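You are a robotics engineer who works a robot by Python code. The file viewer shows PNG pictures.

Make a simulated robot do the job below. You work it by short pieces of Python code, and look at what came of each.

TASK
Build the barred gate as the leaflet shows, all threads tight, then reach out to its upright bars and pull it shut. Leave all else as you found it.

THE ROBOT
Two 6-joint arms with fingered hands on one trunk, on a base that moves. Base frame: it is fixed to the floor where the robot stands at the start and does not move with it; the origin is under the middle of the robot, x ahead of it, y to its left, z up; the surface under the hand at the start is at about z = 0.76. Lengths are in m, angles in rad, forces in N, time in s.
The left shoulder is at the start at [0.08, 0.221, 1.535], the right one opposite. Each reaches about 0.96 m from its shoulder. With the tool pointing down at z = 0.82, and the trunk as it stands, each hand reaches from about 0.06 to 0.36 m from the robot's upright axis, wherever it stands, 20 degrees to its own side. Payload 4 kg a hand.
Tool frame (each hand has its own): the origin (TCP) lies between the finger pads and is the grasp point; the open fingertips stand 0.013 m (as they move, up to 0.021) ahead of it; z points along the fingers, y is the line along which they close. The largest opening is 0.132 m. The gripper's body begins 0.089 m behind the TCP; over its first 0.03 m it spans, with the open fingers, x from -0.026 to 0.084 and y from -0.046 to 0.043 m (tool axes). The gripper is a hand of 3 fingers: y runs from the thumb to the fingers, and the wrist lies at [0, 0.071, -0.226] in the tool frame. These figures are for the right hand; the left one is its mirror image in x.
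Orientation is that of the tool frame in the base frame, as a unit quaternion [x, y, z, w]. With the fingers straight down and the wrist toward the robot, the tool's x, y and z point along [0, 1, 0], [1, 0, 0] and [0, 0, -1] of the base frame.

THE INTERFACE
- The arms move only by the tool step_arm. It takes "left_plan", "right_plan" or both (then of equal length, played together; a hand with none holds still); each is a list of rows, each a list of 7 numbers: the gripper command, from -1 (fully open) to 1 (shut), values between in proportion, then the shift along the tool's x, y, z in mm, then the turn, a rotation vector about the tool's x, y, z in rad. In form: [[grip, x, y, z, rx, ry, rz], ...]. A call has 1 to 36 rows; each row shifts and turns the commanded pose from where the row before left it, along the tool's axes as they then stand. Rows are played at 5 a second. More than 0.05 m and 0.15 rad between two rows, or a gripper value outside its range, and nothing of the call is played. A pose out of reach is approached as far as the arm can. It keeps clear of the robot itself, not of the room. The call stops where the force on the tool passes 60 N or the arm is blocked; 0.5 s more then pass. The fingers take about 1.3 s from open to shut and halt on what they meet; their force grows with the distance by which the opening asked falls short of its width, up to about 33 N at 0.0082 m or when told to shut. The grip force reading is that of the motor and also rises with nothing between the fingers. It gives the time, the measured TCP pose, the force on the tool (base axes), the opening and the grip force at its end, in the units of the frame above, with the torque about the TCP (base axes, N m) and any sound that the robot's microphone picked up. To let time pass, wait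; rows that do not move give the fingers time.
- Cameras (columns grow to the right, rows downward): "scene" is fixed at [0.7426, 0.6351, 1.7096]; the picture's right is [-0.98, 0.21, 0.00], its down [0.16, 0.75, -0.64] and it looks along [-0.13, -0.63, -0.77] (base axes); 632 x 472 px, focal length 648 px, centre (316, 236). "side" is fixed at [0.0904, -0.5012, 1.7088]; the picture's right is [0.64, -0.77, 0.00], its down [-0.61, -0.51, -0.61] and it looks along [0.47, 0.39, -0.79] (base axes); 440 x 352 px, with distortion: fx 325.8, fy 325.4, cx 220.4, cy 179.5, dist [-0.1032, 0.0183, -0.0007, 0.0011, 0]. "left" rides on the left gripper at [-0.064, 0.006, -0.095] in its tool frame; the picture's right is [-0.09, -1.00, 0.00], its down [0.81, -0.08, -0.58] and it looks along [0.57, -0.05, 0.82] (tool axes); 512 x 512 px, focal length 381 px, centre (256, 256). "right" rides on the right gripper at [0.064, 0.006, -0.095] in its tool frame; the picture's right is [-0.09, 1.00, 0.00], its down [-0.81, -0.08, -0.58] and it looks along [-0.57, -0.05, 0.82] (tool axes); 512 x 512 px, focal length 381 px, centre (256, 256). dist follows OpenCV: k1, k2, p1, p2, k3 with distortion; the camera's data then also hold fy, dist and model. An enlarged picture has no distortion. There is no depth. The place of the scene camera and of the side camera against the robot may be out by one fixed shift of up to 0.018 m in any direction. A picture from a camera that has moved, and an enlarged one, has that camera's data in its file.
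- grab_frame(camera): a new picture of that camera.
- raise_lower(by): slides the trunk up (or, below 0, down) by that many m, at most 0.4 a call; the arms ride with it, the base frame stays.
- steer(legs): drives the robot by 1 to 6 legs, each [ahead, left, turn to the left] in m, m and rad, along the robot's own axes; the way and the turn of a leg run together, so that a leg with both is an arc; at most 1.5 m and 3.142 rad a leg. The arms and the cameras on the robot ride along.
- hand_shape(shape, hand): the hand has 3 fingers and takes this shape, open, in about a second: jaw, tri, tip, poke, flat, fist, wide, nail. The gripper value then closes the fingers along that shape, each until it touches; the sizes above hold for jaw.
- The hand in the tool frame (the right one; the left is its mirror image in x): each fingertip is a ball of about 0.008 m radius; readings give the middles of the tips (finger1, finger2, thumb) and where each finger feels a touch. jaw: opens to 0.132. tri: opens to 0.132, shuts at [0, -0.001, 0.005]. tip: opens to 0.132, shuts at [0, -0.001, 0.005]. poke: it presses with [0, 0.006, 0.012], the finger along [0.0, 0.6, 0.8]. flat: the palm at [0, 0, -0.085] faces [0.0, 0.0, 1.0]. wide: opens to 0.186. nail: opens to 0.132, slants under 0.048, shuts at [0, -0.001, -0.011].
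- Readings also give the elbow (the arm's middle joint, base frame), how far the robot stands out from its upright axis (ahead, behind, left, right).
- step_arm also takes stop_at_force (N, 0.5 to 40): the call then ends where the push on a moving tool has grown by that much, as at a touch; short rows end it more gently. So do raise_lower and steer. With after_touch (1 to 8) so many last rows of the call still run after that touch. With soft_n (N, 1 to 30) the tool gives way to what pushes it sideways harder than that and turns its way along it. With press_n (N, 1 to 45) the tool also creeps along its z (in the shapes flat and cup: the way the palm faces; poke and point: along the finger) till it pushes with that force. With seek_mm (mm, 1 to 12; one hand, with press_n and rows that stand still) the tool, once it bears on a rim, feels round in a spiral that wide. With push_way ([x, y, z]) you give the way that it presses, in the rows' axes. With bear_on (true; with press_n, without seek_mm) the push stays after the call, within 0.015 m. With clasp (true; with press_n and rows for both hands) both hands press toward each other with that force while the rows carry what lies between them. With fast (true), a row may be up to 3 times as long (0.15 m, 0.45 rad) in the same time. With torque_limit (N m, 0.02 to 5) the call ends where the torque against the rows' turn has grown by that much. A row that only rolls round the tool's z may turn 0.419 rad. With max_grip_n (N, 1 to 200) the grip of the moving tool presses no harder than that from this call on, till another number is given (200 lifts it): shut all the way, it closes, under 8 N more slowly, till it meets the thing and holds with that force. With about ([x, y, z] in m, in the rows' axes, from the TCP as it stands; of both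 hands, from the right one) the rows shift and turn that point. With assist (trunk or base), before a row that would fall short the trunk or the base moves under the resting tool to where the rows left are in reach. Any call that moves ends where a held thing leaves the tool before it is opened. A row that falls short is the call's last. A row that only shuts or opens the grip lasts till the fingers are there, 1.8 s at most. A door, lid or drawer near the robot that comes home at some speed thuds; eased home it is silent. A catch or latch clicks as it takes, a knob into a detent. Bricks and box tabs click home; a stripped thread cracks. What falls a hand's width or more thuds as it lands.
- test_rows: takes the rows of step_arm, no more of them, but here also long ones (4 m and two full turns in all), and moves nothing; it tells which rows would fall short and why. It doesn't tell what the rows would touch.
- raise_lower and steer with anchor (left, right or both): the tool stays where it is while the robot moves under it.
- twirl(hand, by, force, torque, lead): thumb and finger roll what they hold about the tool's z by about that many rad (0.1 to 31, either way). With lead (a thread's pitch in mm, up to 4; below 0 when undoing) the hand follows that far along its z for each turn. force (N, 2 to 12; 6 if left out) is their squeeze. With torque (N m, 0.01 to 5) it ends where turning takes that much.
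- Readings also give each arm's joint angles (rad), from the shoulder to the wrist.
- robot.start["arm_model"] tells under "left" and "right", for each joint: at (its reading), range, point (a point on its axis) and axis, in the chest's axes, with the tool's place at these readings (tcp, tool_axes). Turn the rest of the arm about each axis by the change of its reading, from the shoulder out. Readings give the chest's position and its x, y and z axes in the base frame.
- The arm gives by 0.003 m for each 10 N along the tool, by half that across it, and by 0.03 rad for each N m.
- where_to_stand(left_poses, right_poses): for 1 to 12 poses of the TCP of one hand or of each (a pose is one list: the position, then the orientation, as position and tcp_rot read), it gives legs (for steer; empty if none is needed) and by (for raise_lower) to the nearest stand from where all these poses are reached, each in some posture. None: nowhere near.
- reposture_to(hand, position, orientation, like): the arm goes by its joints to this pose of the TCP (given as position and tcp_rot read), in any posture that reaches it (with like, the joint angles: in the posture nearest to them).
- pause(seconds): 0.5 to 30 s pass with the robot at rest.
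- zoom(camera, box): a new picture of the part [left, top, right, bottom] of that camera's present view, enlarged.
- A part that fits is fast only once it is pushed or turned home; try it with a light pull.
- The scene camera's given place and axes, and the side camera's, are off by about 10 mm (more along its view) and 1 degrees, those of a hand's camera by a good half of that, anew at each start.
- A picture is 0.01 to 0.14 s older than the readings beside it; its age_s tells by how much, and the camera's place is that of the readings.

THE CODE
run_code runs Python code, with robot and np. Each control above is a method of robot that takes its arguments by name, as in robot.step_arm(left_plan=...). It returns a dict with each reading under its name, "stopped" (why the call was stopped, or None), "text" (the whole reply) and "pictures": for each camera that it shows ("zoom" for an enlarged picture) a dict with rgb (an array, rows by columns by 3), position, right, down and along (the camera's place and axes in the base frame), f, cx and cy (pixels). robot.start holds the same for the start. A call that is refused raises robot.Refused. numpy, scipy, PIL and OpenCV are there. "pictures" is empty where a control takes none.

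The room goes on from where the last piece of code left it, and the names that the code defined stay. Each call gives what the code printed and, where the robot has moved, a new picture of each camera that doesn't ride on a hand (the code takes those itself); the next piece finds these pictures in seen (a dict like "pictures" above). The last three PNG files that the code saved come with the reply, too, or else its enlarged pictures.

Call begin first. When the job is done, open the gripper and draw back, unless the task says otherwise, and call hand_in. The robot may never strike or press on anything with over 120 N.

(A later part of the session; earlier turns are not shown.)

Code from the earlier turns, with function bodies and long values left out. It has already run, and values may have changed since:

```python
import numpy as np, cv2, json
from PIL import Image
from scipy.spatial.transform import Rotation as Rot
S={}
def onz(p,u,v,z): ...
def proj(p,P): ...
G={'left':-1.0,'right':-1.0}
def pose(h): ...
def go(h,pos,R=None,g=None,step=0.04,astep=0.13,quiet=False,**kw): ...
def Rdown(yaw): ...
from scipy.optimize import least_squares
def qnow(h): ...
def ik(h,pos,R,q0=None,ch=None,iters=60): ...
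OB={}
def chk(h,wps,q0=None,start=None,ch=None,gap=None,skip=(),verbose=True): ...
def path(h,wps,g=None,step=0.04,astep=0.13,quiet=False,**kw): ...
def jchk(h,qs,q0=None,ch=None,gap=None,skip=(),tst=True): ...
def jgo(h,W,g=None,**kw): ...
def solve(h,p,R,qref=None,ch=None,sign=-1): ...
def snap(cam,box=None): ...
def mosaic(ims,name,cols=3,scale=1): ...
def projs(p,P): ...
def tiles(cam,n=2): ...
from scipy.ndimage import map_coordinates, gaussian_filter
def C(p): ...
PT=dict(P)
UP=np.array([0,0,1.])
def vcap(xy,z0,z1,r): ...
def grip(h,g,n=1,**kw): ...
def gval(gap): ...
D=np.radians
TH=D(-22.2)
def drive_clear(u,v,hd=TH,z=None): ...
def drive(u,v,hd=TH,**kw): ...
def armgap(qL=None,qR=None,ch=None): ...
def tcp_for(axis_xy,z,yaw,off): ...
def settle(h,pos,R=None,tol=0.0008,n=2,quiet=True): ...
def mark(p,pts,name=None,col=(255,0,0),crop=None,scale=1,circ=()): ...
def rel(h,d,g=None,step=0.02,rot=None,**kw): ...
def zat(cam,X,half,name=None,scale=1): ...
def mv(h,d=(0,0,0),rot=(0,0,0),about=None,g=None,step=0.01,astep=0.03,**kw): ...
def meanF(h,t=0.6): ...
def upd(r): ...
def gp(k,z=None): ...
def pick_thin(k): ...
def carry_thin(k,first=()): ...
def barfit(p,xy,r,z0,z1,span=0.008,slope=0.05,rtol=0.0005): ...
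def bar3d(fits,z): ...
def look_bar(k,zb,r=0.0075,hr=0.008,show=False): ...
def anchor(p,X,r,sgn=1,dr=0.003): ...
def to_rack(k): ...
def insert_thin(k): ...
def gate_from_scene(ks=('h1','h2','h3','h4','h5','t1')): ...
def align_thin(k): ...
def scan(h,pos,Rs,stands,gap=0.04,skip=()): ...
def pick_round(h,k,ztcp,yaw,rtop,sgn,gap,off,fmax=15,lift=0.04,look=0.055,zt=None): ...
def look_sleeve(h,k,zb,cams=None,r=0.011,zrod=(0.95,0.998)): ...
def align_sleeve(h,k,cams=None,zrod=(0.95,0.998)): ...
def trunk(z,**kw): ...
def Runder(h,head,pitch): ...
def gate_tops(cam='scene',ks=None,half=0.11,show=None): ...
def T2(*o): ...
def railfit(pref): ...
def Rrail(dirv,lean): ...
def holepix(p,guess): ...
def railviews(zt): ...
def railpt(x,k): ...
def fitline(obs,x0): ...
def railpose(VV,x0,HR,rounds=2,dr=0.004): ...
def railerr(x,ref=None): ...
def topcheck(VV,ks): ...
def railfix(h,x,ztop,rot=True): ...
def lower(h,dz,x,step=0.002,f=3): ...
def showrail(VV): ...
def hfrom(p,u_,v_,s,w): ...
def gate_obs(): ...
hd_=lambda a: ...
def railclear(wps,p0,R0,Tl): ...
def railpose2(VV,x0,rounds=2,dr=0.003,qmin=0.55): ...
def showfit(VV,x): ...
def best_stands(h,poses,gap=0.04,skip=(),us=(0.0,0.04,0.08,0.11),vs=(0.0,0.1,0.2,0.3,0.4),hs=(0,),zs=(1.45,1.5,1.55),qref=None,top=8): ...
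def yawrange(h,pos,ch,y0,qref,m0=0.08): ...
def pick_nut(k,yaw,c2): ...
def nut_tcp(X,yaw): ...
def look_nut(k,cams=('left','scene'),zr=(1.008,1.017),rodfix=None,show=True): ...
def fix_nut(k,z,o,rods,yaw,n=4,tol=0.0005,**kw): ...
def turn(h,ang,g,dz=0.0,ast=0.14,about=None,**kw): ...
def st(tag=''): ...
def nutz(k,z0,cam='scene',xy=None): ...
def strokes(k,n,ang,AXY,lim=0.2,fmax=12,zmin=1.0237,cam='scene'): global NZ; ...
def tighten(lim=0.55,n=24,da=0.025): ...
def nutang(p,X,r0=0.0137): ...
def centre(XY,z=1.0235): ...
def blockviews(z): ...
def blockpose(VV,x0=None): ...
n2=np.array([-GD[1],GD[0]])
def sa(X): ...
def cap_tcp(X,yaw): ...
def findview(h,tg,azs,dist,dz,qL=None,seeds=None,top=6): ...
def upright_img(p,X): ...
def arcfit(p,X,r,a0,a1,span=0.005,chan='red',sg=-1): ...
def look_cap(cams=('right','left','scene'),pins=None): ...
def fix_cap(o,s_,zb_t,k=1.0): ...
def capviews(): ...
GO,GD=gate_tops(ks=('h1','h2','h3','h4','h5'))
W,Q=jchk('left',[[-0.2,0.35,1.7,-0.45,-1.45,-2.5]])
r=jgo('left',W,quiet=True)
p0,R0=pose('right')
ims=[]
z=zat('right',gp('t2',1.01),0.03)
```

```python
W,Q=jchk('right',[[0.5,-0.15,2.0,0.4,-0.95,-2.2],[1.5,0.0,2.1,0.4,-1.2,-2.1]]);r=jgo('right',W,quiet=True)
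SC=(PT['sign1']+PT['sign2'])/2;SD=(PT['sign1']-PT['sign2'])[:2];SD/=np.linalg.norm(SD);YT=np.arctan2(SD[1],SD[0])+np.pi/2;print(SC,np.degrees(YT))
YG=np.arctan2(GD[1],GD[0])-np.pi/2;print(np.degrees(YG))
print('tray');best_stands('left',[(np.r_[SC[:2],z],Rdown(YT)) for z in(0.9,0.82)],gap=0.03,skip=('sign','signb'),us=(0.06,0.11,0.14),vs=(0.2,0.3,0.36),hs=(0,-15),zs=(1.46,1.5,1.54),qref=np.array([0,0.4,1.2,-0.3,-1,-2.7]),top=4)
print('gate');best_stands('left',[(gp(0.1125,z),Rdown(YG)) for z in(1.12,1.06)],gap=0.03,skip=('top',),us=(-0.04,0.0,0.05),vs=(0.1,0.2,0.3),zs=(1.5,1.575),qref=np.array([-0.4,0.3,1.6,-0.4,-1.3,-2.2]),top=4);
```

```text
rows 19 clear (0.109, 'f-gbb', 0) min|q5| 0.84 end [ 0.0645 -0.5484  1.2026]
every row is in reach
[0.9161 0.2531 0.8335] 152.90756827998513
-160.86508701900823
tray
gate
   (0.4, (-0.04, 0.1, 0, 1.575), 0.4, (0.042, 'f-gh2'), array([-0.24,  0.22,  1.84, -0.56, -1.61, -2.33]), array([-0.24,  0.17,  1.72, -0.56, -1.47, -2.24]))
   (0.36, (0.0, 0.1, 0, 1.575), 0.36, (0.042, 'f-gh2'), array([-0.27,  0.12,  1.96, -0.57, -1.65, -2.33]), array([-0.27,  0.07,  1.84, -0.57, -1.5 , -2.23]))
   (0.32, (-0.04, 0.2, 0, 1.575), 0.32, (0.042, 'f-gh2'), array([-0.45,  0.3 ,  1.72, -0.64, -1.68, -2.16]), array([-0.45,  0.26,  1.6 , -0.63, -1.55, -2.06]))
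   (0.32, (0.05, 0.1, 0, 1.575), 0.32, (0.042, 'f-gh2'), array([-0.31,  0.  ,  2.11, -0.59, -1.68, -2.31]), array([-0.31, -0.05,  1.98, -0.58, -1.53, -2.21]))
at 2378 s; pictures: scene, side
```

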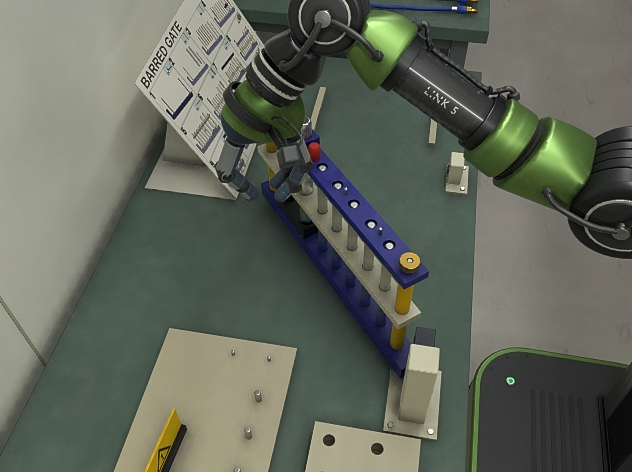

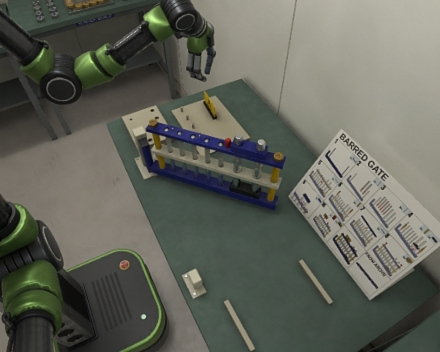

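```python
Rsg=lambda yaw,lean:Rdown(yaw)*Rot.from_rotvec([0,D(lean),0])
for lean in(-25,-15,15):
    print('lean',lean,'body toward',np.round(Rsg(YT,lean).apply([0,0,-1]),2))
    best_stands('left',[(np.r_[SC[:2],z],Rsg(YT,lean)) for z in(0.9,0.82)],gap=0.03,skip=('sign','signb'),us=(0.06,0.11,0.14),vs=(0.2,0.3,0.35),hs=(0,),zs=(1.46,1.5,1.54),qref=np.array([0,0.4,1.2,-0.3,-1,-2.5]),top=3)
    print(' gate');best_stands('left',[(gp(0.1125,z),Rsg(YG,lean)) for z in(1.12,1.06)],gap=0.03,skip=('top',),us=(-0.04,0.0,0.05),vs=(0.1,0.2,0.3),zs=(1.5,1.575),qref=np.array([-0.4,0.3,1.6,-0.4,-1.3,-2.2]),top=3);
```

```text
lean -25 body toward [-0.19 -0.38  0.91]
   (0.06, (0.11, 0.35, 0, 1.54), 0.06, (0.041, 'f-table'), array([-0.16,  0.33,  1.07, -0.57, -0.76, -2.94]), array([-0.16,  0.5 ,  0.54, -0.91, -0.49, -2.52]))
   (0.04, (0.14, 0.35, 0, 1.54), 0.04, (0.042, 'f-table'), array([-0.17,  0.24,  1.2 , -0.55, -0.8 , -2.96]), array([-0.17,  0.35,  0.79, -0.79, -0.56, -2.66]))
   (0.01, (0.06, 0.35, 0, 1.5), 0.01, (0.041, 'f-table'), array([-0.15,  0.47,  0.98, -0.53, -0.79, -2.99]), array([-0.15,  0.68,  0.35, -0.92, -0.47, -2.52]))
 gate
   (0.23, (-0.04, 0.1, 0, 1.575), 0.23, (0.038, 'f-gh3'), array([-0.35,  0.41,  1.5 , -0.82, -1.78, -2.47]), array([-0.35,  0.39,  1.36, -0.81, -1.67, -2.35]))
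   (0.17, (0.0, 0.1, 0, 1.575), 0.17, (0.038, 'f-gh3'), array([-0.38,  0.31,  1.64, -0.84, -1.83, -2.49]), array([-0.38,  0.28,  1.51, -0.81, -1.72, -2.36]))
   (0.16, (-0.04, 0.2, 0, 1.575), 0.16, (0.038, 'f-gh3'), array([-0.52,  0.53,  1.31, -0.83, -1.85, -2.3 ]), array([-0.52,  0.51,  1.15, -0.81, -1.74, -2.18]))
lean -15 body toward [-0.12 -0.23  0.97]
 gate
   (0.28, (-0.04, 0.1, 0, 1.575), 0.28, (0.04, 'f-gh3'), array([-0.31,  0.34,  1.65, -0.72, -1.73, -2.42]), array([-0.31,  0.3 ,  1.52, -0.71, -1.6 , -2.31]))
   (0.23, (0.0, 0.1, 0, 1.575), 0.23, (0.04, 'f-gh3'), array([-0.34,  0.24,  1.79, -0.73, -1.77, -2.43]), array([-0.34,  0.2 ,  1.66, -0.72, -1.65, -2.32]))
   (0.21, (-0.04, 0.2, 0, 1.575), 0.21, (0.04, 'f-gh3'), array([-0.49,  0.44,  1.49, -0.76, -1.8 , -2.25]), array([-0.49,  0.41,  1.36, -0.74, -1.68, -2.14]))
lean 15 body toward [0.12 0.23 0.97]
 gate
   (0.48, (-0.04, 0.1, 0, 1.575), 0.57, (0.04, 'f-gh2'), array([-0.16,  0.1 ,  1.98, -0.38, -1.44, -2.24]), array([-0.16,  0.05,  1.85, -0.4 , -1.27, -2.17]))
   (0.48, (-0.04, 0.2, 0, 1.575), 0.5, (0.04, 'f-gh2'), array([-0.4 ,  0.16,  1.89, -0.51, -1.51, -2.04]), array([-0.4 ,  0.12,  1.76, -0.52, -1.36, -1.96]))
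   (0.47, (0.0, 0.1, 0, 1.575), 0.47, (0.04, 'f-gh2'), array([-0.18, -0.  ,  2.09, -0.39, -1.46, -2.23]), array([-0.18, -0.06,  1.96, -0.4 , -1.29, -2.16]))
at 2378 s; pictures: none, as the robot has not moved
```

```python
for lean in(0,12):
    print('lean',lean)
    best_stands('left',[(np.r_[SC[:2],z],Rsg(YT,lean)) for z in(0.9,0.82)],gap=0.03,skip=('sign','signb'),us=(0.06,0.11,0.14),vs=(0.1,0.2,0.3),hs=(0,),zs=(1.46,1.5,1.54),qref=np.array([0.4,0.4,1.2,0.4,-1,2.4]),top=4)
```

```text
lean 0
   (0.56, (0.14, 0.1, 0, 1.46), 0.56, (0.047, 'f-table'), array([ 0.52,  0.42,  1.23,  0.43, -1.09,  2.44]), array([ 0.52,  0.47,  0.92,  0.51, -0.86,  2.3 ]))
   (np.float64(0.43), (0.11, 0.1, 0, 1.46), np.float64(0.43), (0.047, 'f-table'), array([ 0.5 ,  0.51,  1.09,  0.42, -1.04,  2.45]), array([ 0.5 ,  0.58,  0.73,  0.53, -0.78,  2.28]))
   (np.float64(0.43), (0.14, 0.2, 0, 1.54), np.float64(0.43), (0.047, 'f-table'), array([ 0.35,  0.32,  1.15,  0.36, -0.86,  2.56]), array([ 0.35,  0.43,  0.73,  0.52, -0.57,  2.35]))
   (0.39, (0.11, 0.2, 0, 1.5), 0.39, (0.047, 'f-table'), array([ 0.33,  0.39,  1.17,  0.33, -0.93,  2.62]), array([ 0.33,  0.47,  0.8 ,  0.43, -0.66,  2.47]))
lean 12
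   (0.45, (0.14, 0.2, 0, 1.5), 0.45, (0.044, 'f-table'), array([ 0.43,  0.37,  1.18,  0.55, -1.05,  2.55]), array([ 0.43,  0.45,  0.81,  0.67, -0.82,  2.34]))
   (0.39, (0.11, 0.2, 0, 1.46), 0.39, (0.044, 'f-table'), array([ 0.41,  0.44,  1.18,  0.52, -1.11,  2.61]), array([ 0.41,  0.5 ,  0.86,  0.61, -0.88,  2.44]))
   (np.float64(0.38), (0.14, 0.1, 0, 1.46), np.float64(0.38), (0.044, 'f-table'), array([ 0.59,  0.52,  1.07,  0.61, -1.17,  2.42]), array([ 0.59,  0.6 ,  0.68,  0.71, -0.93,  2.2 ]))
   (0.38, (0.14, 0.2, 0, 1.46), 0.38, (0.044, 'f-table'), array([ 0.43,  0.36,  1.31,  0.52, -1.16,  2.62]), array([ 0.43,  0.39,  1.02,  0.6 , -0.94,  2.46]))
at 2378 s; pictures: none, as the robot has not moved
```

```python
W,Q=jchk('left',[[0.9,0.2,2.0,-0.4,-1.5,-2.5],[0.9,0.2,2.0,0.4,-1.5,2.4]]);print(min(w[0][2] for w in W));r=jgo('left',W,quiet=True)
upd(robot.hand_shape(shape='jaw',hand='left'));G['left']=-1;grip('left',gval(0.034),n=2,quiet=True)
print(drive_clear(0.13,0.15,TH,1.475));trunk(1.475);drive(0.13,0.15)
q1=solve('left',np.r_[SC[:2],0.96],Rdown(YT),qref=np.array([0.45,0.4,1.3,0.4,-1.1,2.5]));print(q1)
W,Q=jchk('left',[[0.5,0.3,1.8,0.4,-1.45,2.5],q1]);r=jgo('left',W)
chk('left',[(np.r_[SC[:2],0.82],Rdown(YT))],skip=('sign','signb'))
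go('left',np.r_[SC[:2],0.89],Rdown(YT),step=0.02,quiet=True);settle('left',np.r_[SC[:2],0.89],Rdown(YT));upd(robot.pause(seconds=0.5))
pl=tiles('left',2);mark(pl,[PT['sign1'],PT['sign2']],'a.png');pd=zat('side',SC-[0,0,0.03],0.07);mark(pd,[PT['sign1'],PT['sign2']],'b.png',scale=2);
```

```text
rows 70 clear (0.171, 'elbow-rodB', 0) min|q5| 1.46 end [0.6899 0.5723 1.1658]
every row is in reach
1.1368544554457511
(0.128, 'upper-post', 'left')
chest [0.0797, 0.1837, 1.4745] None
base [ 0.1793  0.0885 -0.391 ] [0.1326 0.1497] stopped None
[ 0.4455  0.3851  1.4183  0.3514 -1.1996  2.5927]
rows 11 clear (0.089, 'upper-nutB', 9) min|q5| 1.2 end [0.9161 0.2532 0.96  ]
every row is in reach
left t 2402.8 p [0.9165 0.2529 0.9597] F [0.2, -0.3, 0.6] M [-0.02, -0.03, -0.02] gap 0.0343 gf 0.0 | stopped: None
   err mm [ 0.3753 -0.2506 -0.3431] ang 0.002
  err 0.0000 margin 0.43 jump 0.09 minq5 0.81 clear (0.046, 'th-table') q [ 0.45  0.42  0.96  0.46 -0.81  2.39]
settled err [-0.6 -0.5 -2.1] [0.     0.     0.0004]
at 2406 s; pictures: scene, side, a.png, b.png
```

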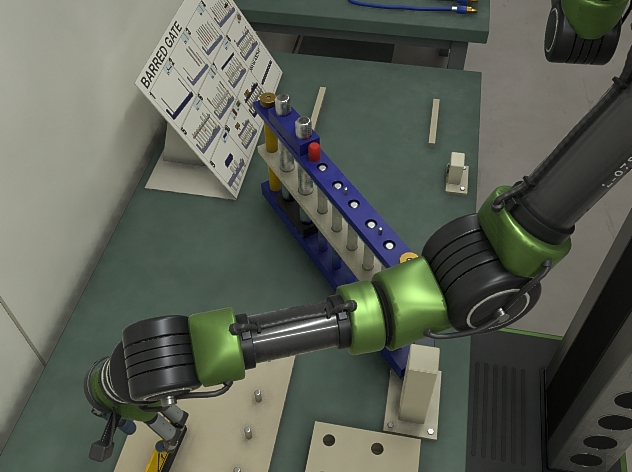

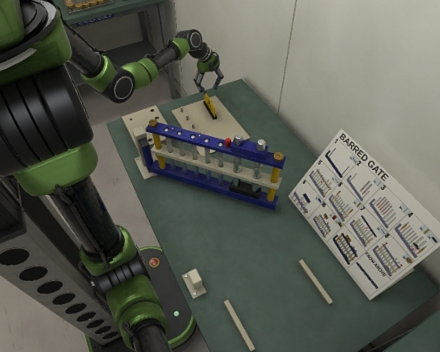

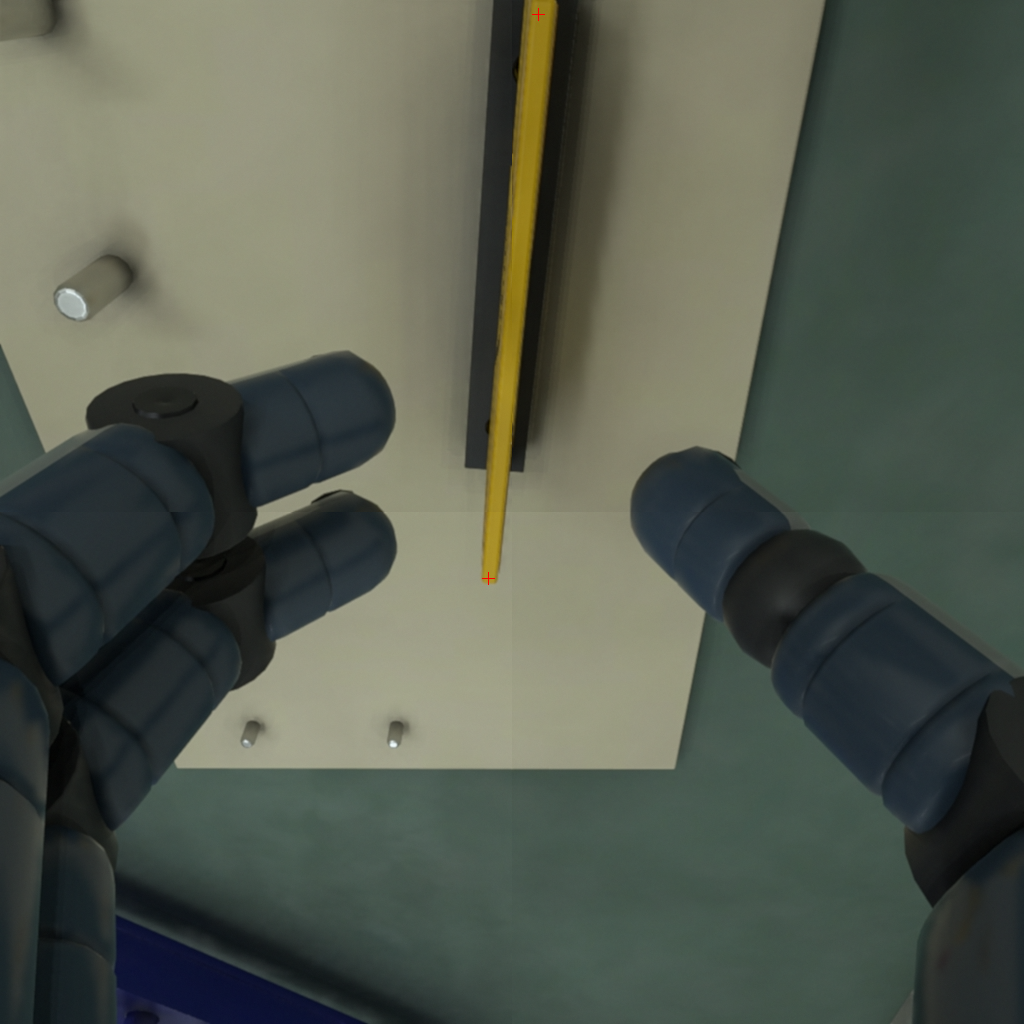

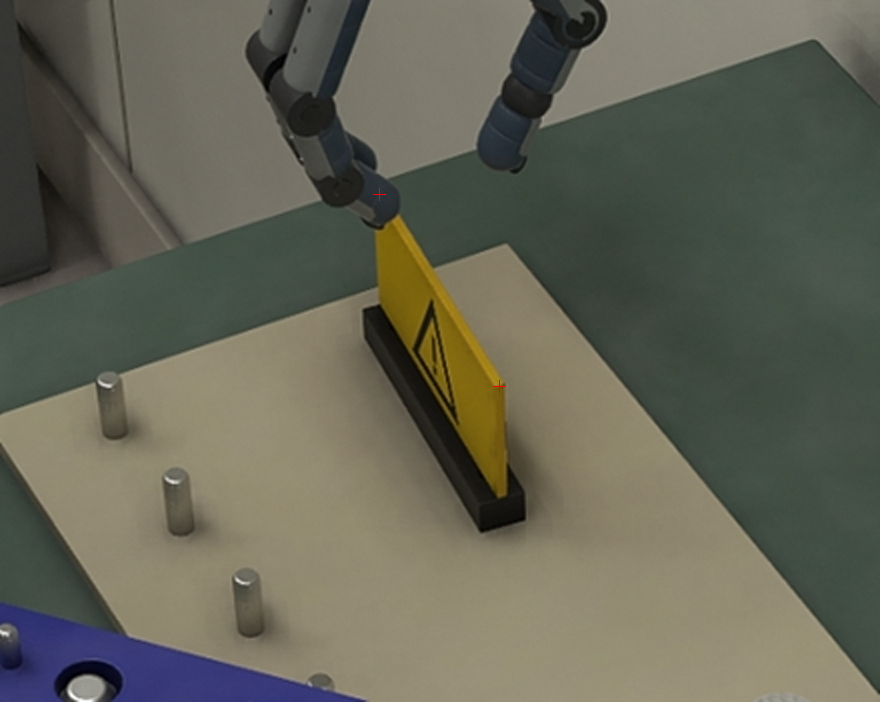

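```python
a1=onz(C(pl),541/1,2/1,0.8345);a2=onz(C(pl),490,580,0.8345);print(a1,a2,np.linalg.norm(a1-a2))
SC2=(a1+a2)/2;print((SC2-SC)*1000);SC2=0.6*SC2+0.4*SC
tp=tcp_for(SC2,0.822,YT,-0.0003)
r=go('left',tp+[0,0,0.03],Rdown(YT),g=gval(0.024),step=0.008,stop_at_force=3,quiet=True);assert not r['stopped']
settle('left',tp+[0,0,0.03],Rdown(YT))
r=go('left',tp,Rdown(YT),step=0.004,stop_at_force=3);assert not r['stopped']
settle('left',tp,Rdown(YT),tol=0.001)
grip('left',gval(0.011),n=2,quiet=True);print(S['left_fingertips'],S['left_touch']);a=snap('left')
p,R=pose('left');print(R.inv().apply(SC2-p)*1000)
mosaic([a,zat('side',SC-[0,0,0.02],0.06)],'a.png')
```

```text
[0.9437 0.3067 0.8345] [0.89   0.2014 0.8345] 0.11816836503245488
[0.7957 0.9132 1.0016]
settled err [-0.9  0.6  2. ] [ 0.0027 -0.0007  0.0004]
left t 2411.3 p [0.9159 0.2539 0.8199] F [0.4, -1.0, -0.5] M [0.0, 0.0, 0.01] gap 0.0245 gf 0.1 | stopped: None
   err mm [-0.3912  0.0959 -2.1   ] ang 0.002
settled err [-1.6  0.5 -0.7] [0.0024 0.0038 0.0004]
[[-0.0122, 0.0126, 0.0048], [0.0122, 0.0131, 0.0055], [-0.0004, -0.0142, 0.0035]] None
[ -0.3328  -1.9741 -12.9081]
at 2414 s; pictures: scene, side, a.png
```

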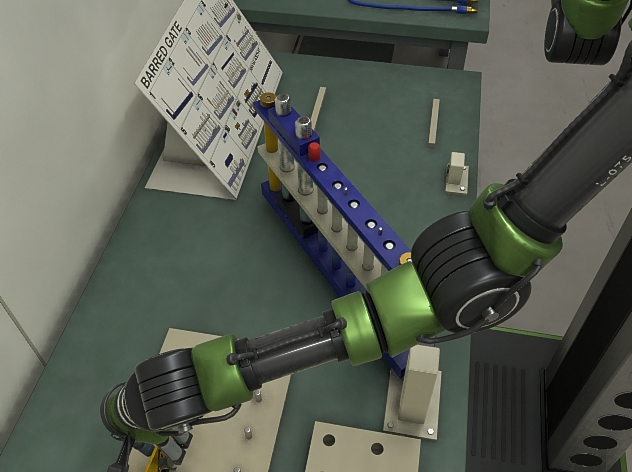

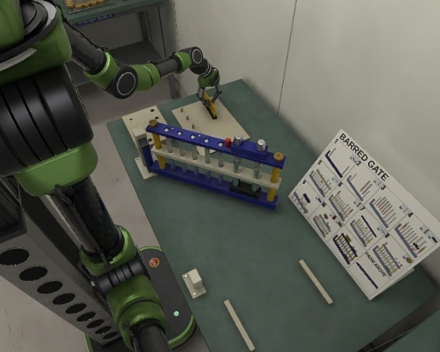

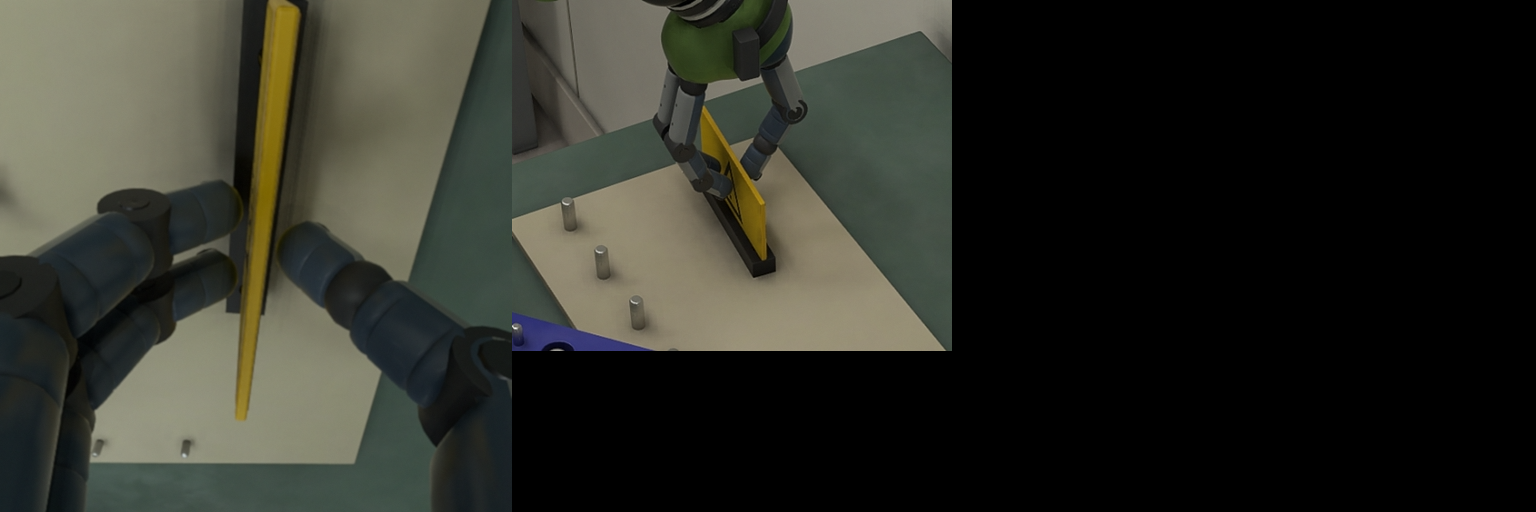

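```python
grip('left',1,n=4,max_grip_n=20);print(S['left_touch'],meanF('left'))
pgs,Rgs=pose('left')
r=rel('left',[0,0,0.04],step=0.004,stop_at_force=8);print(meanF('left'),S['left_touch'])
mosaic([snap('left'),zat('side',SC+[0,0,0.0],0.08)],'a.png')
```

```text
left t 2415.0 p [0.9145 0.2543 0.8209] F [0.2, -0.2, 0.2] M [0.02, 0.02, -0.02] gap 0.0001 gf 19.8 | stopped: None
[[-0.0116, 0.0037, 0.0056], [0.0114, 0.0015, 0.0043], [-0.0001, -0.0015, 0.0046]] [ 0.02 -0.04  0.02]
left t 2418.1 p [0.9146 0.253  0.8612] F [-0.2, 0.1, -1.6] M [0.0, 0.01, 0.0] gap 0.0001 gf 20.0 | stopped: None
[ 0.16  0.04 -0.94] [[-0.012, 0.0016, 0.0039], [0.0109, 0.0011, 0.0047], [0.0005, -0.0014, 0.0048]]
at 2419 s; pictures: scene, side, a.png
```

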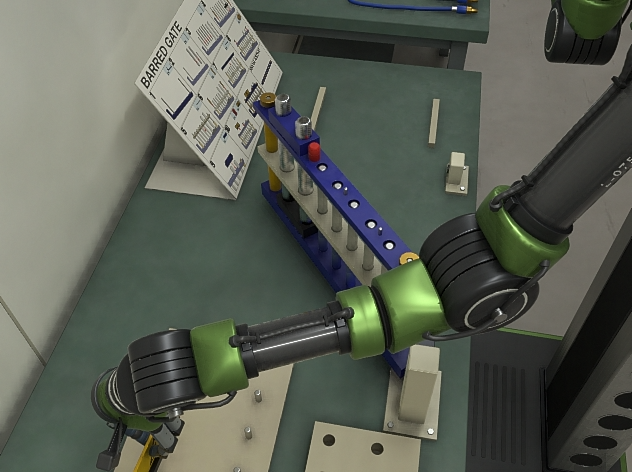

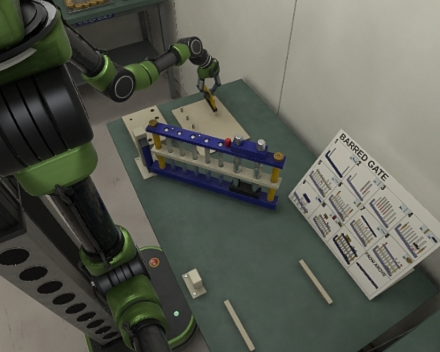

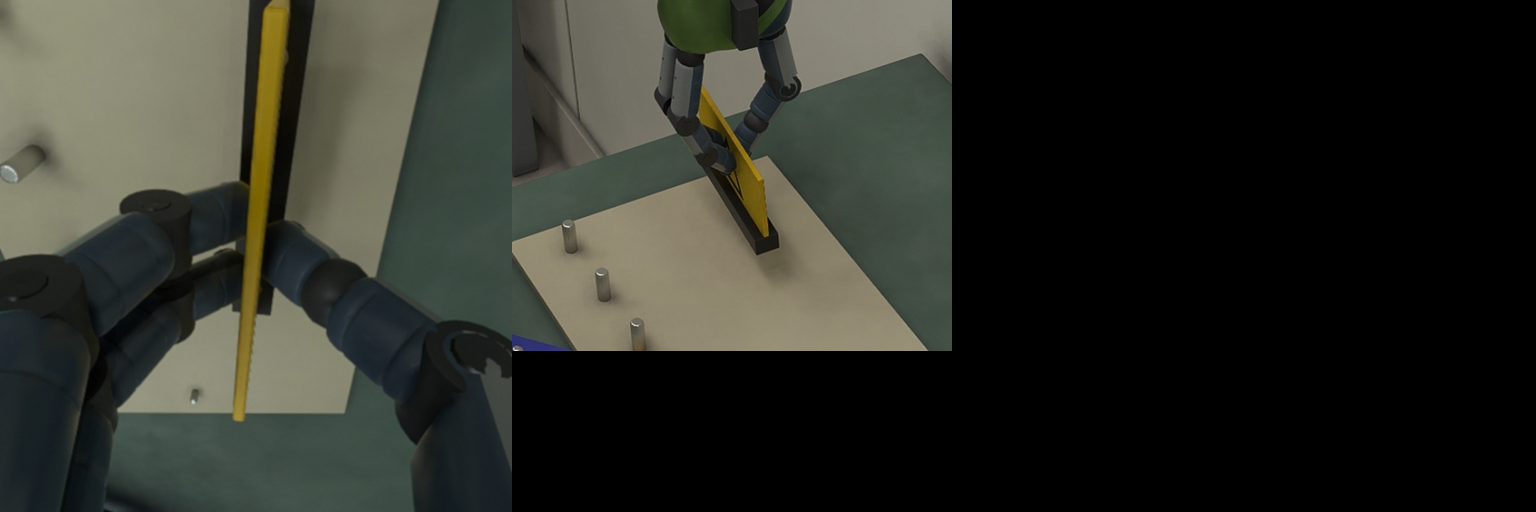

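```python
OB.pop('sign',None);OB.pop('signb',None)
wps=[(np.r_[pose('left')[0][:2],0.97],Rdown(YT)),(np.r_[0.84,0.28,1.08],Rdown(YT))]
o=chk('left',wps);r=path('left',wps,step=0.02)
trunk(1.575);print(drive_clear(-0.04,0.25));drive(-0.04,0.25);print(qnow('left'))
Tl=np.array([[a,b,c] for a in np.linspace(-0.06,0.06,7) for b in(-0.01,0.01) for c in(-0.013,0.02,0.055)])
qh=solve('left',gp(0.1125,1.16)+np.r_[0.08*n2,0],Rdown(YG),qref=np.array([-0.4,0.3,1.6,-0.5,-1.5,-2.2]));print(qh)
W,Q=jchk('left',[[0.55,0.25,1.95,0.3,-1.4,2.4],[0.55,0.25,1.95,-0.3,-1.4,-2.5],qh])
print(min(w[0][2] for w in W),railclear(W,*pose('left'),Tl),max(np.degrees(np.arccos(-w[1].apply([0,0,1])[2])) for w in W),np.round(W[len(W)//2][0],3))
```

```text
err 0.0000 margin 0.40 jump 0.06 minq5 0.99 clear (0.081, 'elbow-nutB') q [ 0.45  0.38  1.45  0.35 -1.23  2.6 ]
  err 0.0000 margin 0.32 jump 0.08 minq5 1.29 clear (0.088, 'upper-nutB') q [ 0.52  0.3   1.92  0.37 -1.61  2.68]
left t 2421.9 p [0.8399 0.2789 1.0798] F [0.3, 0.5, -1.0] M [0.02, -0.01, 0.01] gap 0.0001 gf 20.2 | stopped: None
   err mm [-0.1 -1.1 -0.2] ang 0.0045
chest [0.1831, 0.0844, 1.5744] None
(0.17, 'upper-nutB', 'left')
base [ 0.0588  0.2447 -0.396 ] [-0.038   0.2488] stopped None
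[ 0.515  0.3    1.927  0.37  -1.618  2.683]
[-0.384   0.4724  1.5885 -0.6175 -1.6821 -2.2205]
rows 72 clear (0.149, 'f-top', 71) min|q5| 1.4 end [0.6552 0.0709 1.16  ]
every row is in reach
1.1599745495454457 (0.112, 'top') 85.93399170685403 [0.854 0.481 1.294]
at 2426 s; pictures: scene, side
```

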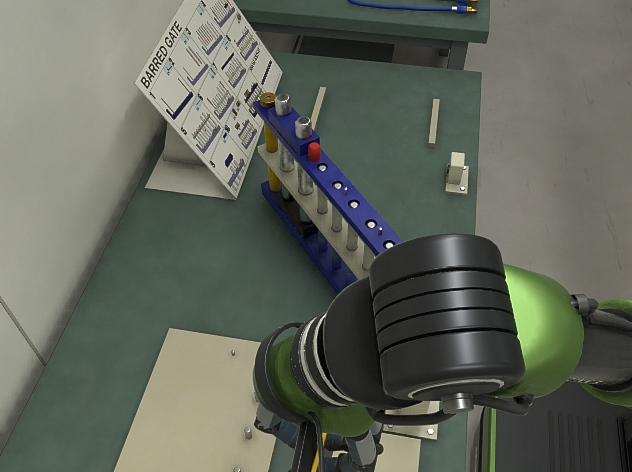

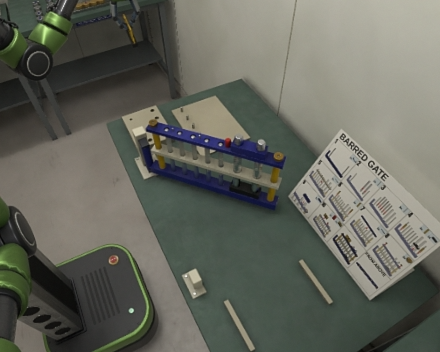

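```python
r=jgo('left',W);print(S['left_touch'],meanF('left'))
wpsL=[(gp(0.1125,1.13),Rdown(YG)),(gp(0.1125,1.095),Rdown(YG)),(gp(0.1125,1.06),Rdown(YG))]
oL=chk('left',wpsL)
vw=findview('right',gp(0.1125,1.02),(-160,-150,-140),0.26,0.012,[x[4] for x in oL],seeds=([0,0,1.8,0.3,-0.9,-2.0],[-0.3,-0.2,1.8,-0.3,-0.8,-1.3]))
mosaic([snap('left'),zat('side',pose('left')[0]-[0,0,0.02],0.1),zat('scene',pose('left')[0]-[0,0,0.02],0.1)],'a.png')
```

```text
left t 2441.6 p [0.6538 0.0699 1.1584] F [0.1, 0.0, -0.7] M [0.01, 0.01, -0.02] gap 0.0001 gf 19.4 | stopped: None
   err mm [-1.3534 -1.0361 -1.5745] ang 0.0048
[[-0.012, 0.0016, 0.0038], [0.0111, 0.0017, 0.0056], [0.0001, -0.0015, 0.0041]] [-0.05 -0.13 -0.84]
  err 0.0000 margin 0.27 jump 0.03 minq5 1.69 clear (0.104, 'th-top') q [-0.53  0.36  1.67 -0.67 -1.73 -2.1 ]
  err 0.0000 margin 0.31 jump 0.04 minq5 1.66 clear (0.069, 'th-top') q [-0.53  0.34  1.6  -0.66 -1.66 -2.04]
  err 0.0000 margin 0.38 jump 0.04 minq5 1.59 clear (0.034, 'th-top') q [-0.53  0.32  1.53 -0.66 -1.59 -1.98]
(0.55, -150, np.float64(-2.75), array([ 0.03, -0.31,  1.9 ,  0.38, -0.78, -2.23]), (0.108, 'th-top'), 0.091) [ 0.453 -0.027  1.025]
(0.48, -150, np.float64(-2.36), array([ 0.14, -0.18,  1.79,  0.53, -1.12, -2.13]), (0.109, 'th-top'), 0.08) [ 0.453 -0.027  1.025]
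(0.48, -140, np.float64(-2.36), array([ 0.19, -0.04,  1.64,  0.62, -1.24, -2.34]), (0.099, 'th-top'), 0.08) [ 0.467 -0.048  1.025]
(0.47, -160, np.float64(-2.36), array([ 0.03, -0.32,  1.9 ,  0.39, -0.98, -1.86]), (0.114, 'th-top'), 0.079) [ 0.442 -0.004  1.025]
(0.46, -140, np.float64(-2.75), array([ 0.14, -0.18,  1.79,  0.59, -0.93, -2.54]), (0.097, 'th-top'), 0.092) [ 0.468 -0.048  1.025]
(0.44, -150, np.float64(-1.96), array([ 0.21, -0.06,  1.6 ,  0.68, -1.38, -2.01]), (0.111, 'th-top'), 0.073) [ 0.453 -0.026  1.026]
at 2442 s; pictures: scene, side, a.png
```

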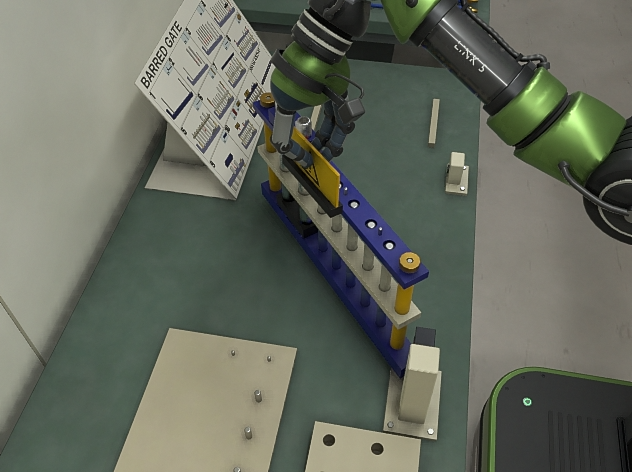

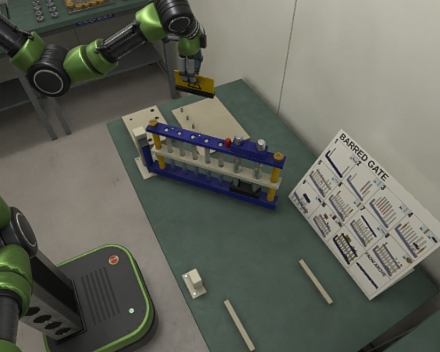

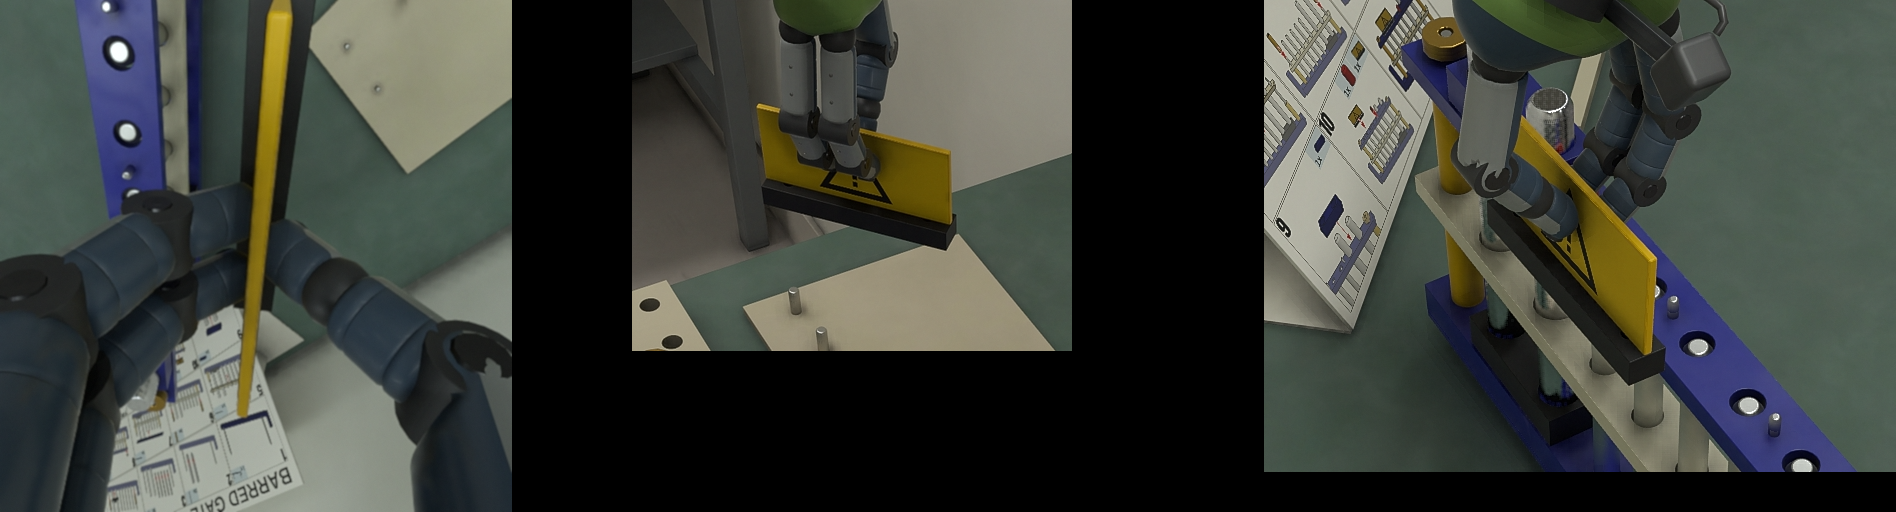

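```python
qv=ik('right',vw[0][6],vw[0][7],vw[0][3])[0]
W,Q=jchk('right',[[0.6,-0.15,2.0,0.4,-0.95,-2.2],qv]);print(min(armgap(None,q) for q in Q))
r=jgo('right',W,g=gval(0.12))
r=path('left',wpsL[:1],step=0.015);upd(robot.pause(seconds=0.6))
pr=tiles('right',2);Image.fromarray(upright_img(pr,gp(0.1125,1.03))).save('a.png')
```

```text
rows 21 clear (0.102, 'th-top', 20) min|q5| 0.78 end [ 0.4531 -0.0273  1.0247]
every row is in reach
0.195
right t 2447.0 p [ 0.4524 -0.0273  1.0247] F [-0.7, -0.1, 0.6] M [-0.01, -0.01, -0.01] gap 0.1197 gf 0.1 | stopped: None
   err mm [-0.7315  0.0026 -0.0233] ang 0.0023
left t 2448.7 p [0.58   0.0467 1.1331] F [-1.1, 0.1, -1.6] M [-0.04, 0.02, 0.0] gap 0.0001 gf 20.0 | stopped: None
   err mm [0.4449 1.8617 3.1   ] ang 0.0024
at 2449 s; pictures: scene, side, a.png
```

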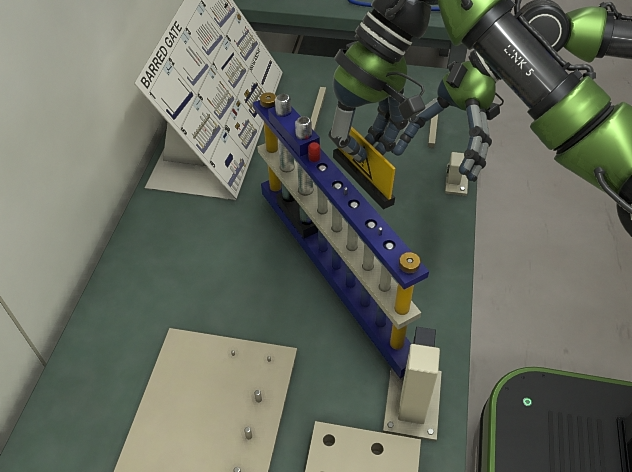

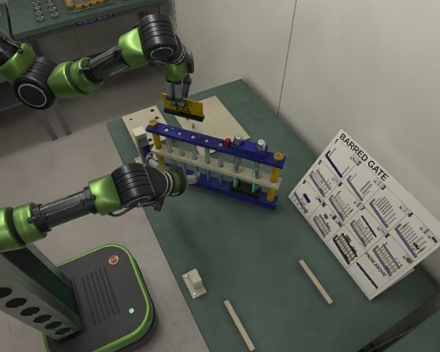

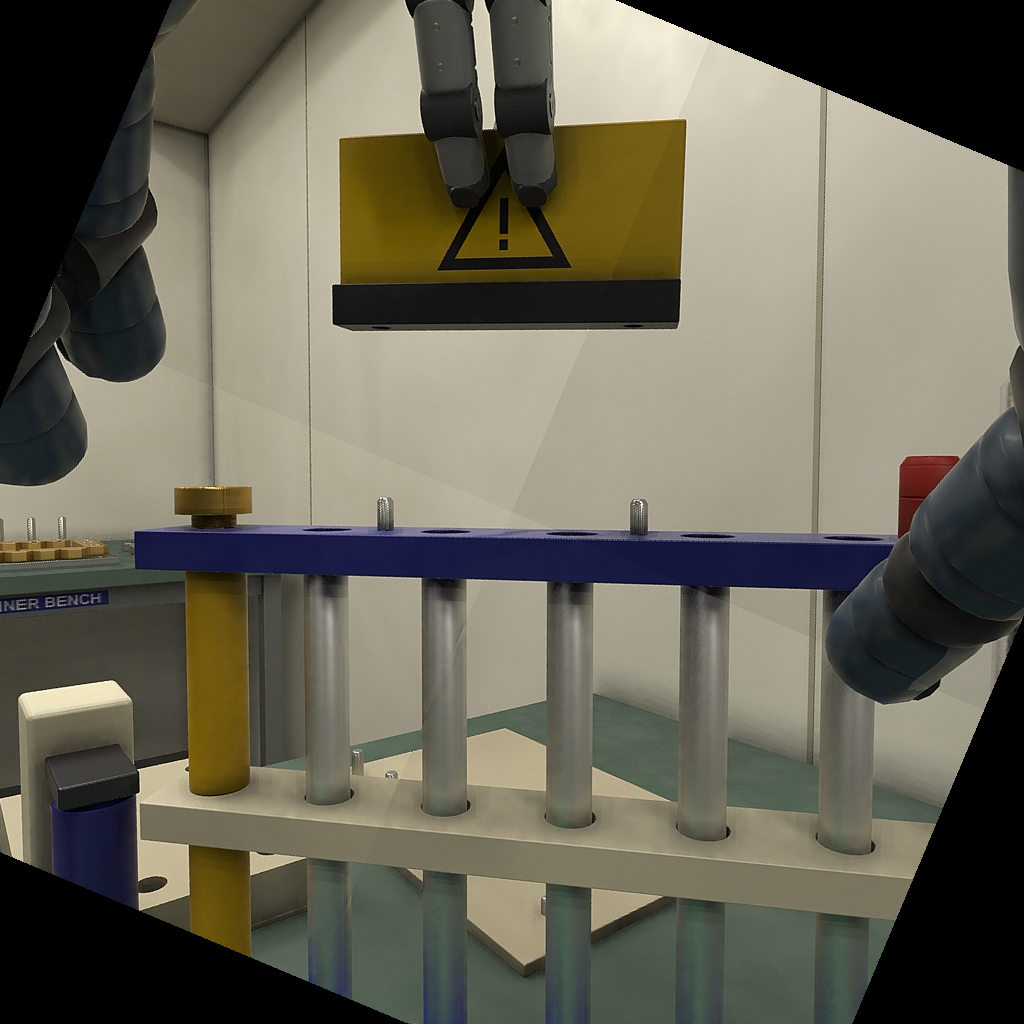

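```python
def box_edges(lo,hi):
    E=[]
    for ax in range(3):
        o=[i for i in range(3) if i!=ax]
        for a in(0,1):
            for b in(0,1):
                p=np.zeros(3);q=np.zeros(3);p[ax]=lo[ax];q[ax]=hi[ax]
                p[o[0]]=q[o[0]]=(lo,hi)[a][o[0]];p[o[1]]=q[o[1]]=(lo,hi)[b][o[1]];E.append((p,q))
    return E
def sign_boxes(d): return [(np.array([-d[0]/2,-d[1]/2,0]),np.array([d[0]/2,d[1]/2,d[2]])),(np.array([-d[3]/2,-d[4]/2,d[2]]),np.array([d[3]/2,d[4]/2,d[5]]))]
def gframe(): return np.c_[np.r_[GD,0],np.r_[-GD[1],GD[0],0],UP]
def sign_world(x,Pl): return gp(0.1125,0)+(Rot.from_rotvec(x[3:6]).apply(Pl)+x[:3])@gframe().T
def hidden(Pl,eye,boxes):
    out=np.zeros(len(Pl),bool)
    for lo,hi in boxes:
        d=eye-Pl;d/=np.linalg.norm(d,axis=1)[:,None];t1=(lo+0.0002-Pl)/d;t2=(hi-0.0002-Pl)/d
        tn=np.minimum(t1,t2).max(1);tf=np.maximum(t1,t2).min(1);out|=(tf>tn)&(tf>0)
    return out
TS=np.linspace(0.08,0.92,14)
def sign_pts(d):
    E=sum([box_edges(*b) for b in sign_boxes(d)],[]);return np.array([p+(q-p)*t for p,q in E for t in TS]),np.array([(q-p)/np.linalg.norm(q-p) for p,q in E for t in TS])
def anchored(z):
    pc=dict(C(z));offs=[]
    for s in(0.0675,0.1575):
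        X=gp(s,1.012);u_=proj(pc,X);Hh,Ww=z['rgb'].shape[:2]
        if not(10<u_[0]<Ww-10 and 10<u_[1]<Hh-10):continue
        g=barfit(z,X[:2],0.003,1.009,1.016,span=0.003,slope=0.002,rtol=0.0003)
        if g['snr']>4.5:offs.append(proj(pc,X+np.r_[g['n']*g['off'],0])-u_)
    return np.mean(offs,0) if offs else None
def signfit(VV,x,d,AN,free=False,rng=(0.003,0.0015,0.0008)):
    for R_ in rng:
        obs=[]
        for nm,z in VV.items():
            pc=C(z);img=np.sqrt(gaussian_filter(z['rgb'].astype(float),(0.7,0.7,0))+4);Pl,Tn=sign_pts(d)
            eye=Rot.from_rotvec(x[3:6]).inv().apply((pc['position']-gp(0.1125,0))@gframe()-x[:3]);vis=~hidden(Pl,eye,sign_boxes(d))
            Pw=sign_world(x,Pl);u0=projs(pc,Pw)+AN[nm];t=projs(pc,sign_world(x,Pl+Tn*0.001))+AN[nm]-u0;mmpx=np.linalg.norm(Pw-pc['position'],axis=1)/pc['f']
            t/=np.linalg.norm(t,axis=1)[:,None];n=np.c_[-t[:,1],t[:,0]];Hh,Ww=img.shape[:2];vis&=(u0[:,0]>8)&(u0[:,0]<Ww-8)&(u0[:,1]>8)&(u0[:,1]<Hh-8)
            ls=np.linspace(-1,1,41)[None]*(R_/mmpx)[:,None];UV=u0[:,None]+ls[...,None]*n[:,None]-0.5
            Vv=np.stack([map_coordinates(img[...,k],[UV[...,1].ravel(),UV[...,0].ravel()],order=1,mode='nearest') for k in range(3)],-1).reshape(len(Pl),41,3)
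            Gm=np.linalg.norm(np.gradient(Vv,axis=1),axis=2)/(ls[:,1]-ls[:,0])[:,None];j=Gm.argmax(1);gmax=Gm.max(1);ok=vis&(j>1)&(j<39)&(gmax>0.7)
            idx=np.where(ok)[0];obs.append((nm,pc,idx,u0[idx]+ls[idx,j[idx]][:,None]*n[idx],n[idx],mmpx[idx],np.minimum(gmax[idx]/2,1)))
        def res(v):
            xx=v[:6];dd=v[6:] if free else d;Pl,_=sign_pts(dd)
            return np.concatenate([((projs(pc,sign_world(xx,Pl[idx]))+AN[nm]-uu)*n).sum(1)*mp*1000*w for nm,pc,idx,uu,n,mp,w in obs]+([(dd-d)*300] if free else []))
        s=least_squares(res,np.r_[x,d] if free else x,loss='cauchy',f_scale=R_*250,x_scale=0.001);x=s.x[:6]
        if free:d=s.x[6:]
    print('  n',[(o[0],len(o[2])) for o in obs],'med %.2f'%np.median(np.abs(s.fun)),'| along %.1f across %.1f z %.4f'%(x[0]*1000,x[1]*1000,x[2]),'rot',np.round(x[3:],4))
    ims=[]
    for nm,z in VV.items():
        im=z['rgb'].copy();pc=C(z);Pl,_=sign_pts(d);eye=Rot.from_rotvec(x[3:6]).inv().apply((pc['position']-gp(0.1125,0))@gframe()-x[:3])
        for u_ in (projs(pc,sign_world(x,Pl[~hidden(Pl,eye,sign_boxes(d))]))+AN[nm]):cv2.circle(im,(int(u_[0]),int(u_[1])),1,(255,0,255),-1)
        ims.append(im)
    mosaic(ims,'a.png',2);return x,d
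def signviews(zc): return dict(right=zat('right',gp(0.1125,zc),0.085),scene=zat('scene',gp(0.1125,zc),0.07),side=zat('side',gp(0.1125,zc),0.08),left=snap('left'))
GO,GD=gate_tops(ks=('h1','h2','h3','h4','h5'))
VV=signviews(1.075);AN={k:anchored(z) for k,z in VV.items()};print(AN);AN={k:np.zeros(2) if v is None else v for k,v in AN.items()}
p,R=pose('left');c=(p-gp(0.1125,0))@gframe();print(c)
xs=np.r_[c[0],c[1]+0.003,p[2]-0.054,0.06,0,0];ds=np.array([0.12,0.016,0.014,0.12,0.004,0.068])
xs,ds=signfit(VV,xs,ds,AN,free=True,rng=(0.003,0.002,0.0015,0.001,0.0008));print(ds*1000)
```

```text
gate [0.5428 0.1511] -70.90012877339943 n 5 res [-0.1  0.3 -0.1  0.2  0.   0.   0.1 -0.2  0.1 -0.3]
{'right': array([-3.7754,  1.5768]), 'scene': array([-2.1794, -0.0558]), 'side': array([ 0.952 , -0.1373]), 'left': array([-6.2955,  0.5453])}
[-0.0019  0.0013  1.1332]
  n [('right', 162), ('scene', 158), ('side', 200), ('left', 29)] med 0.12 | along -2.5 across 4.8 z 1.0800 rot [0.0704 0.0286 0.0238]
[119.8693  17.2049  13.6484 119.9819   2.2961  65.4904]
at 2449 s; pictures: a.png
```

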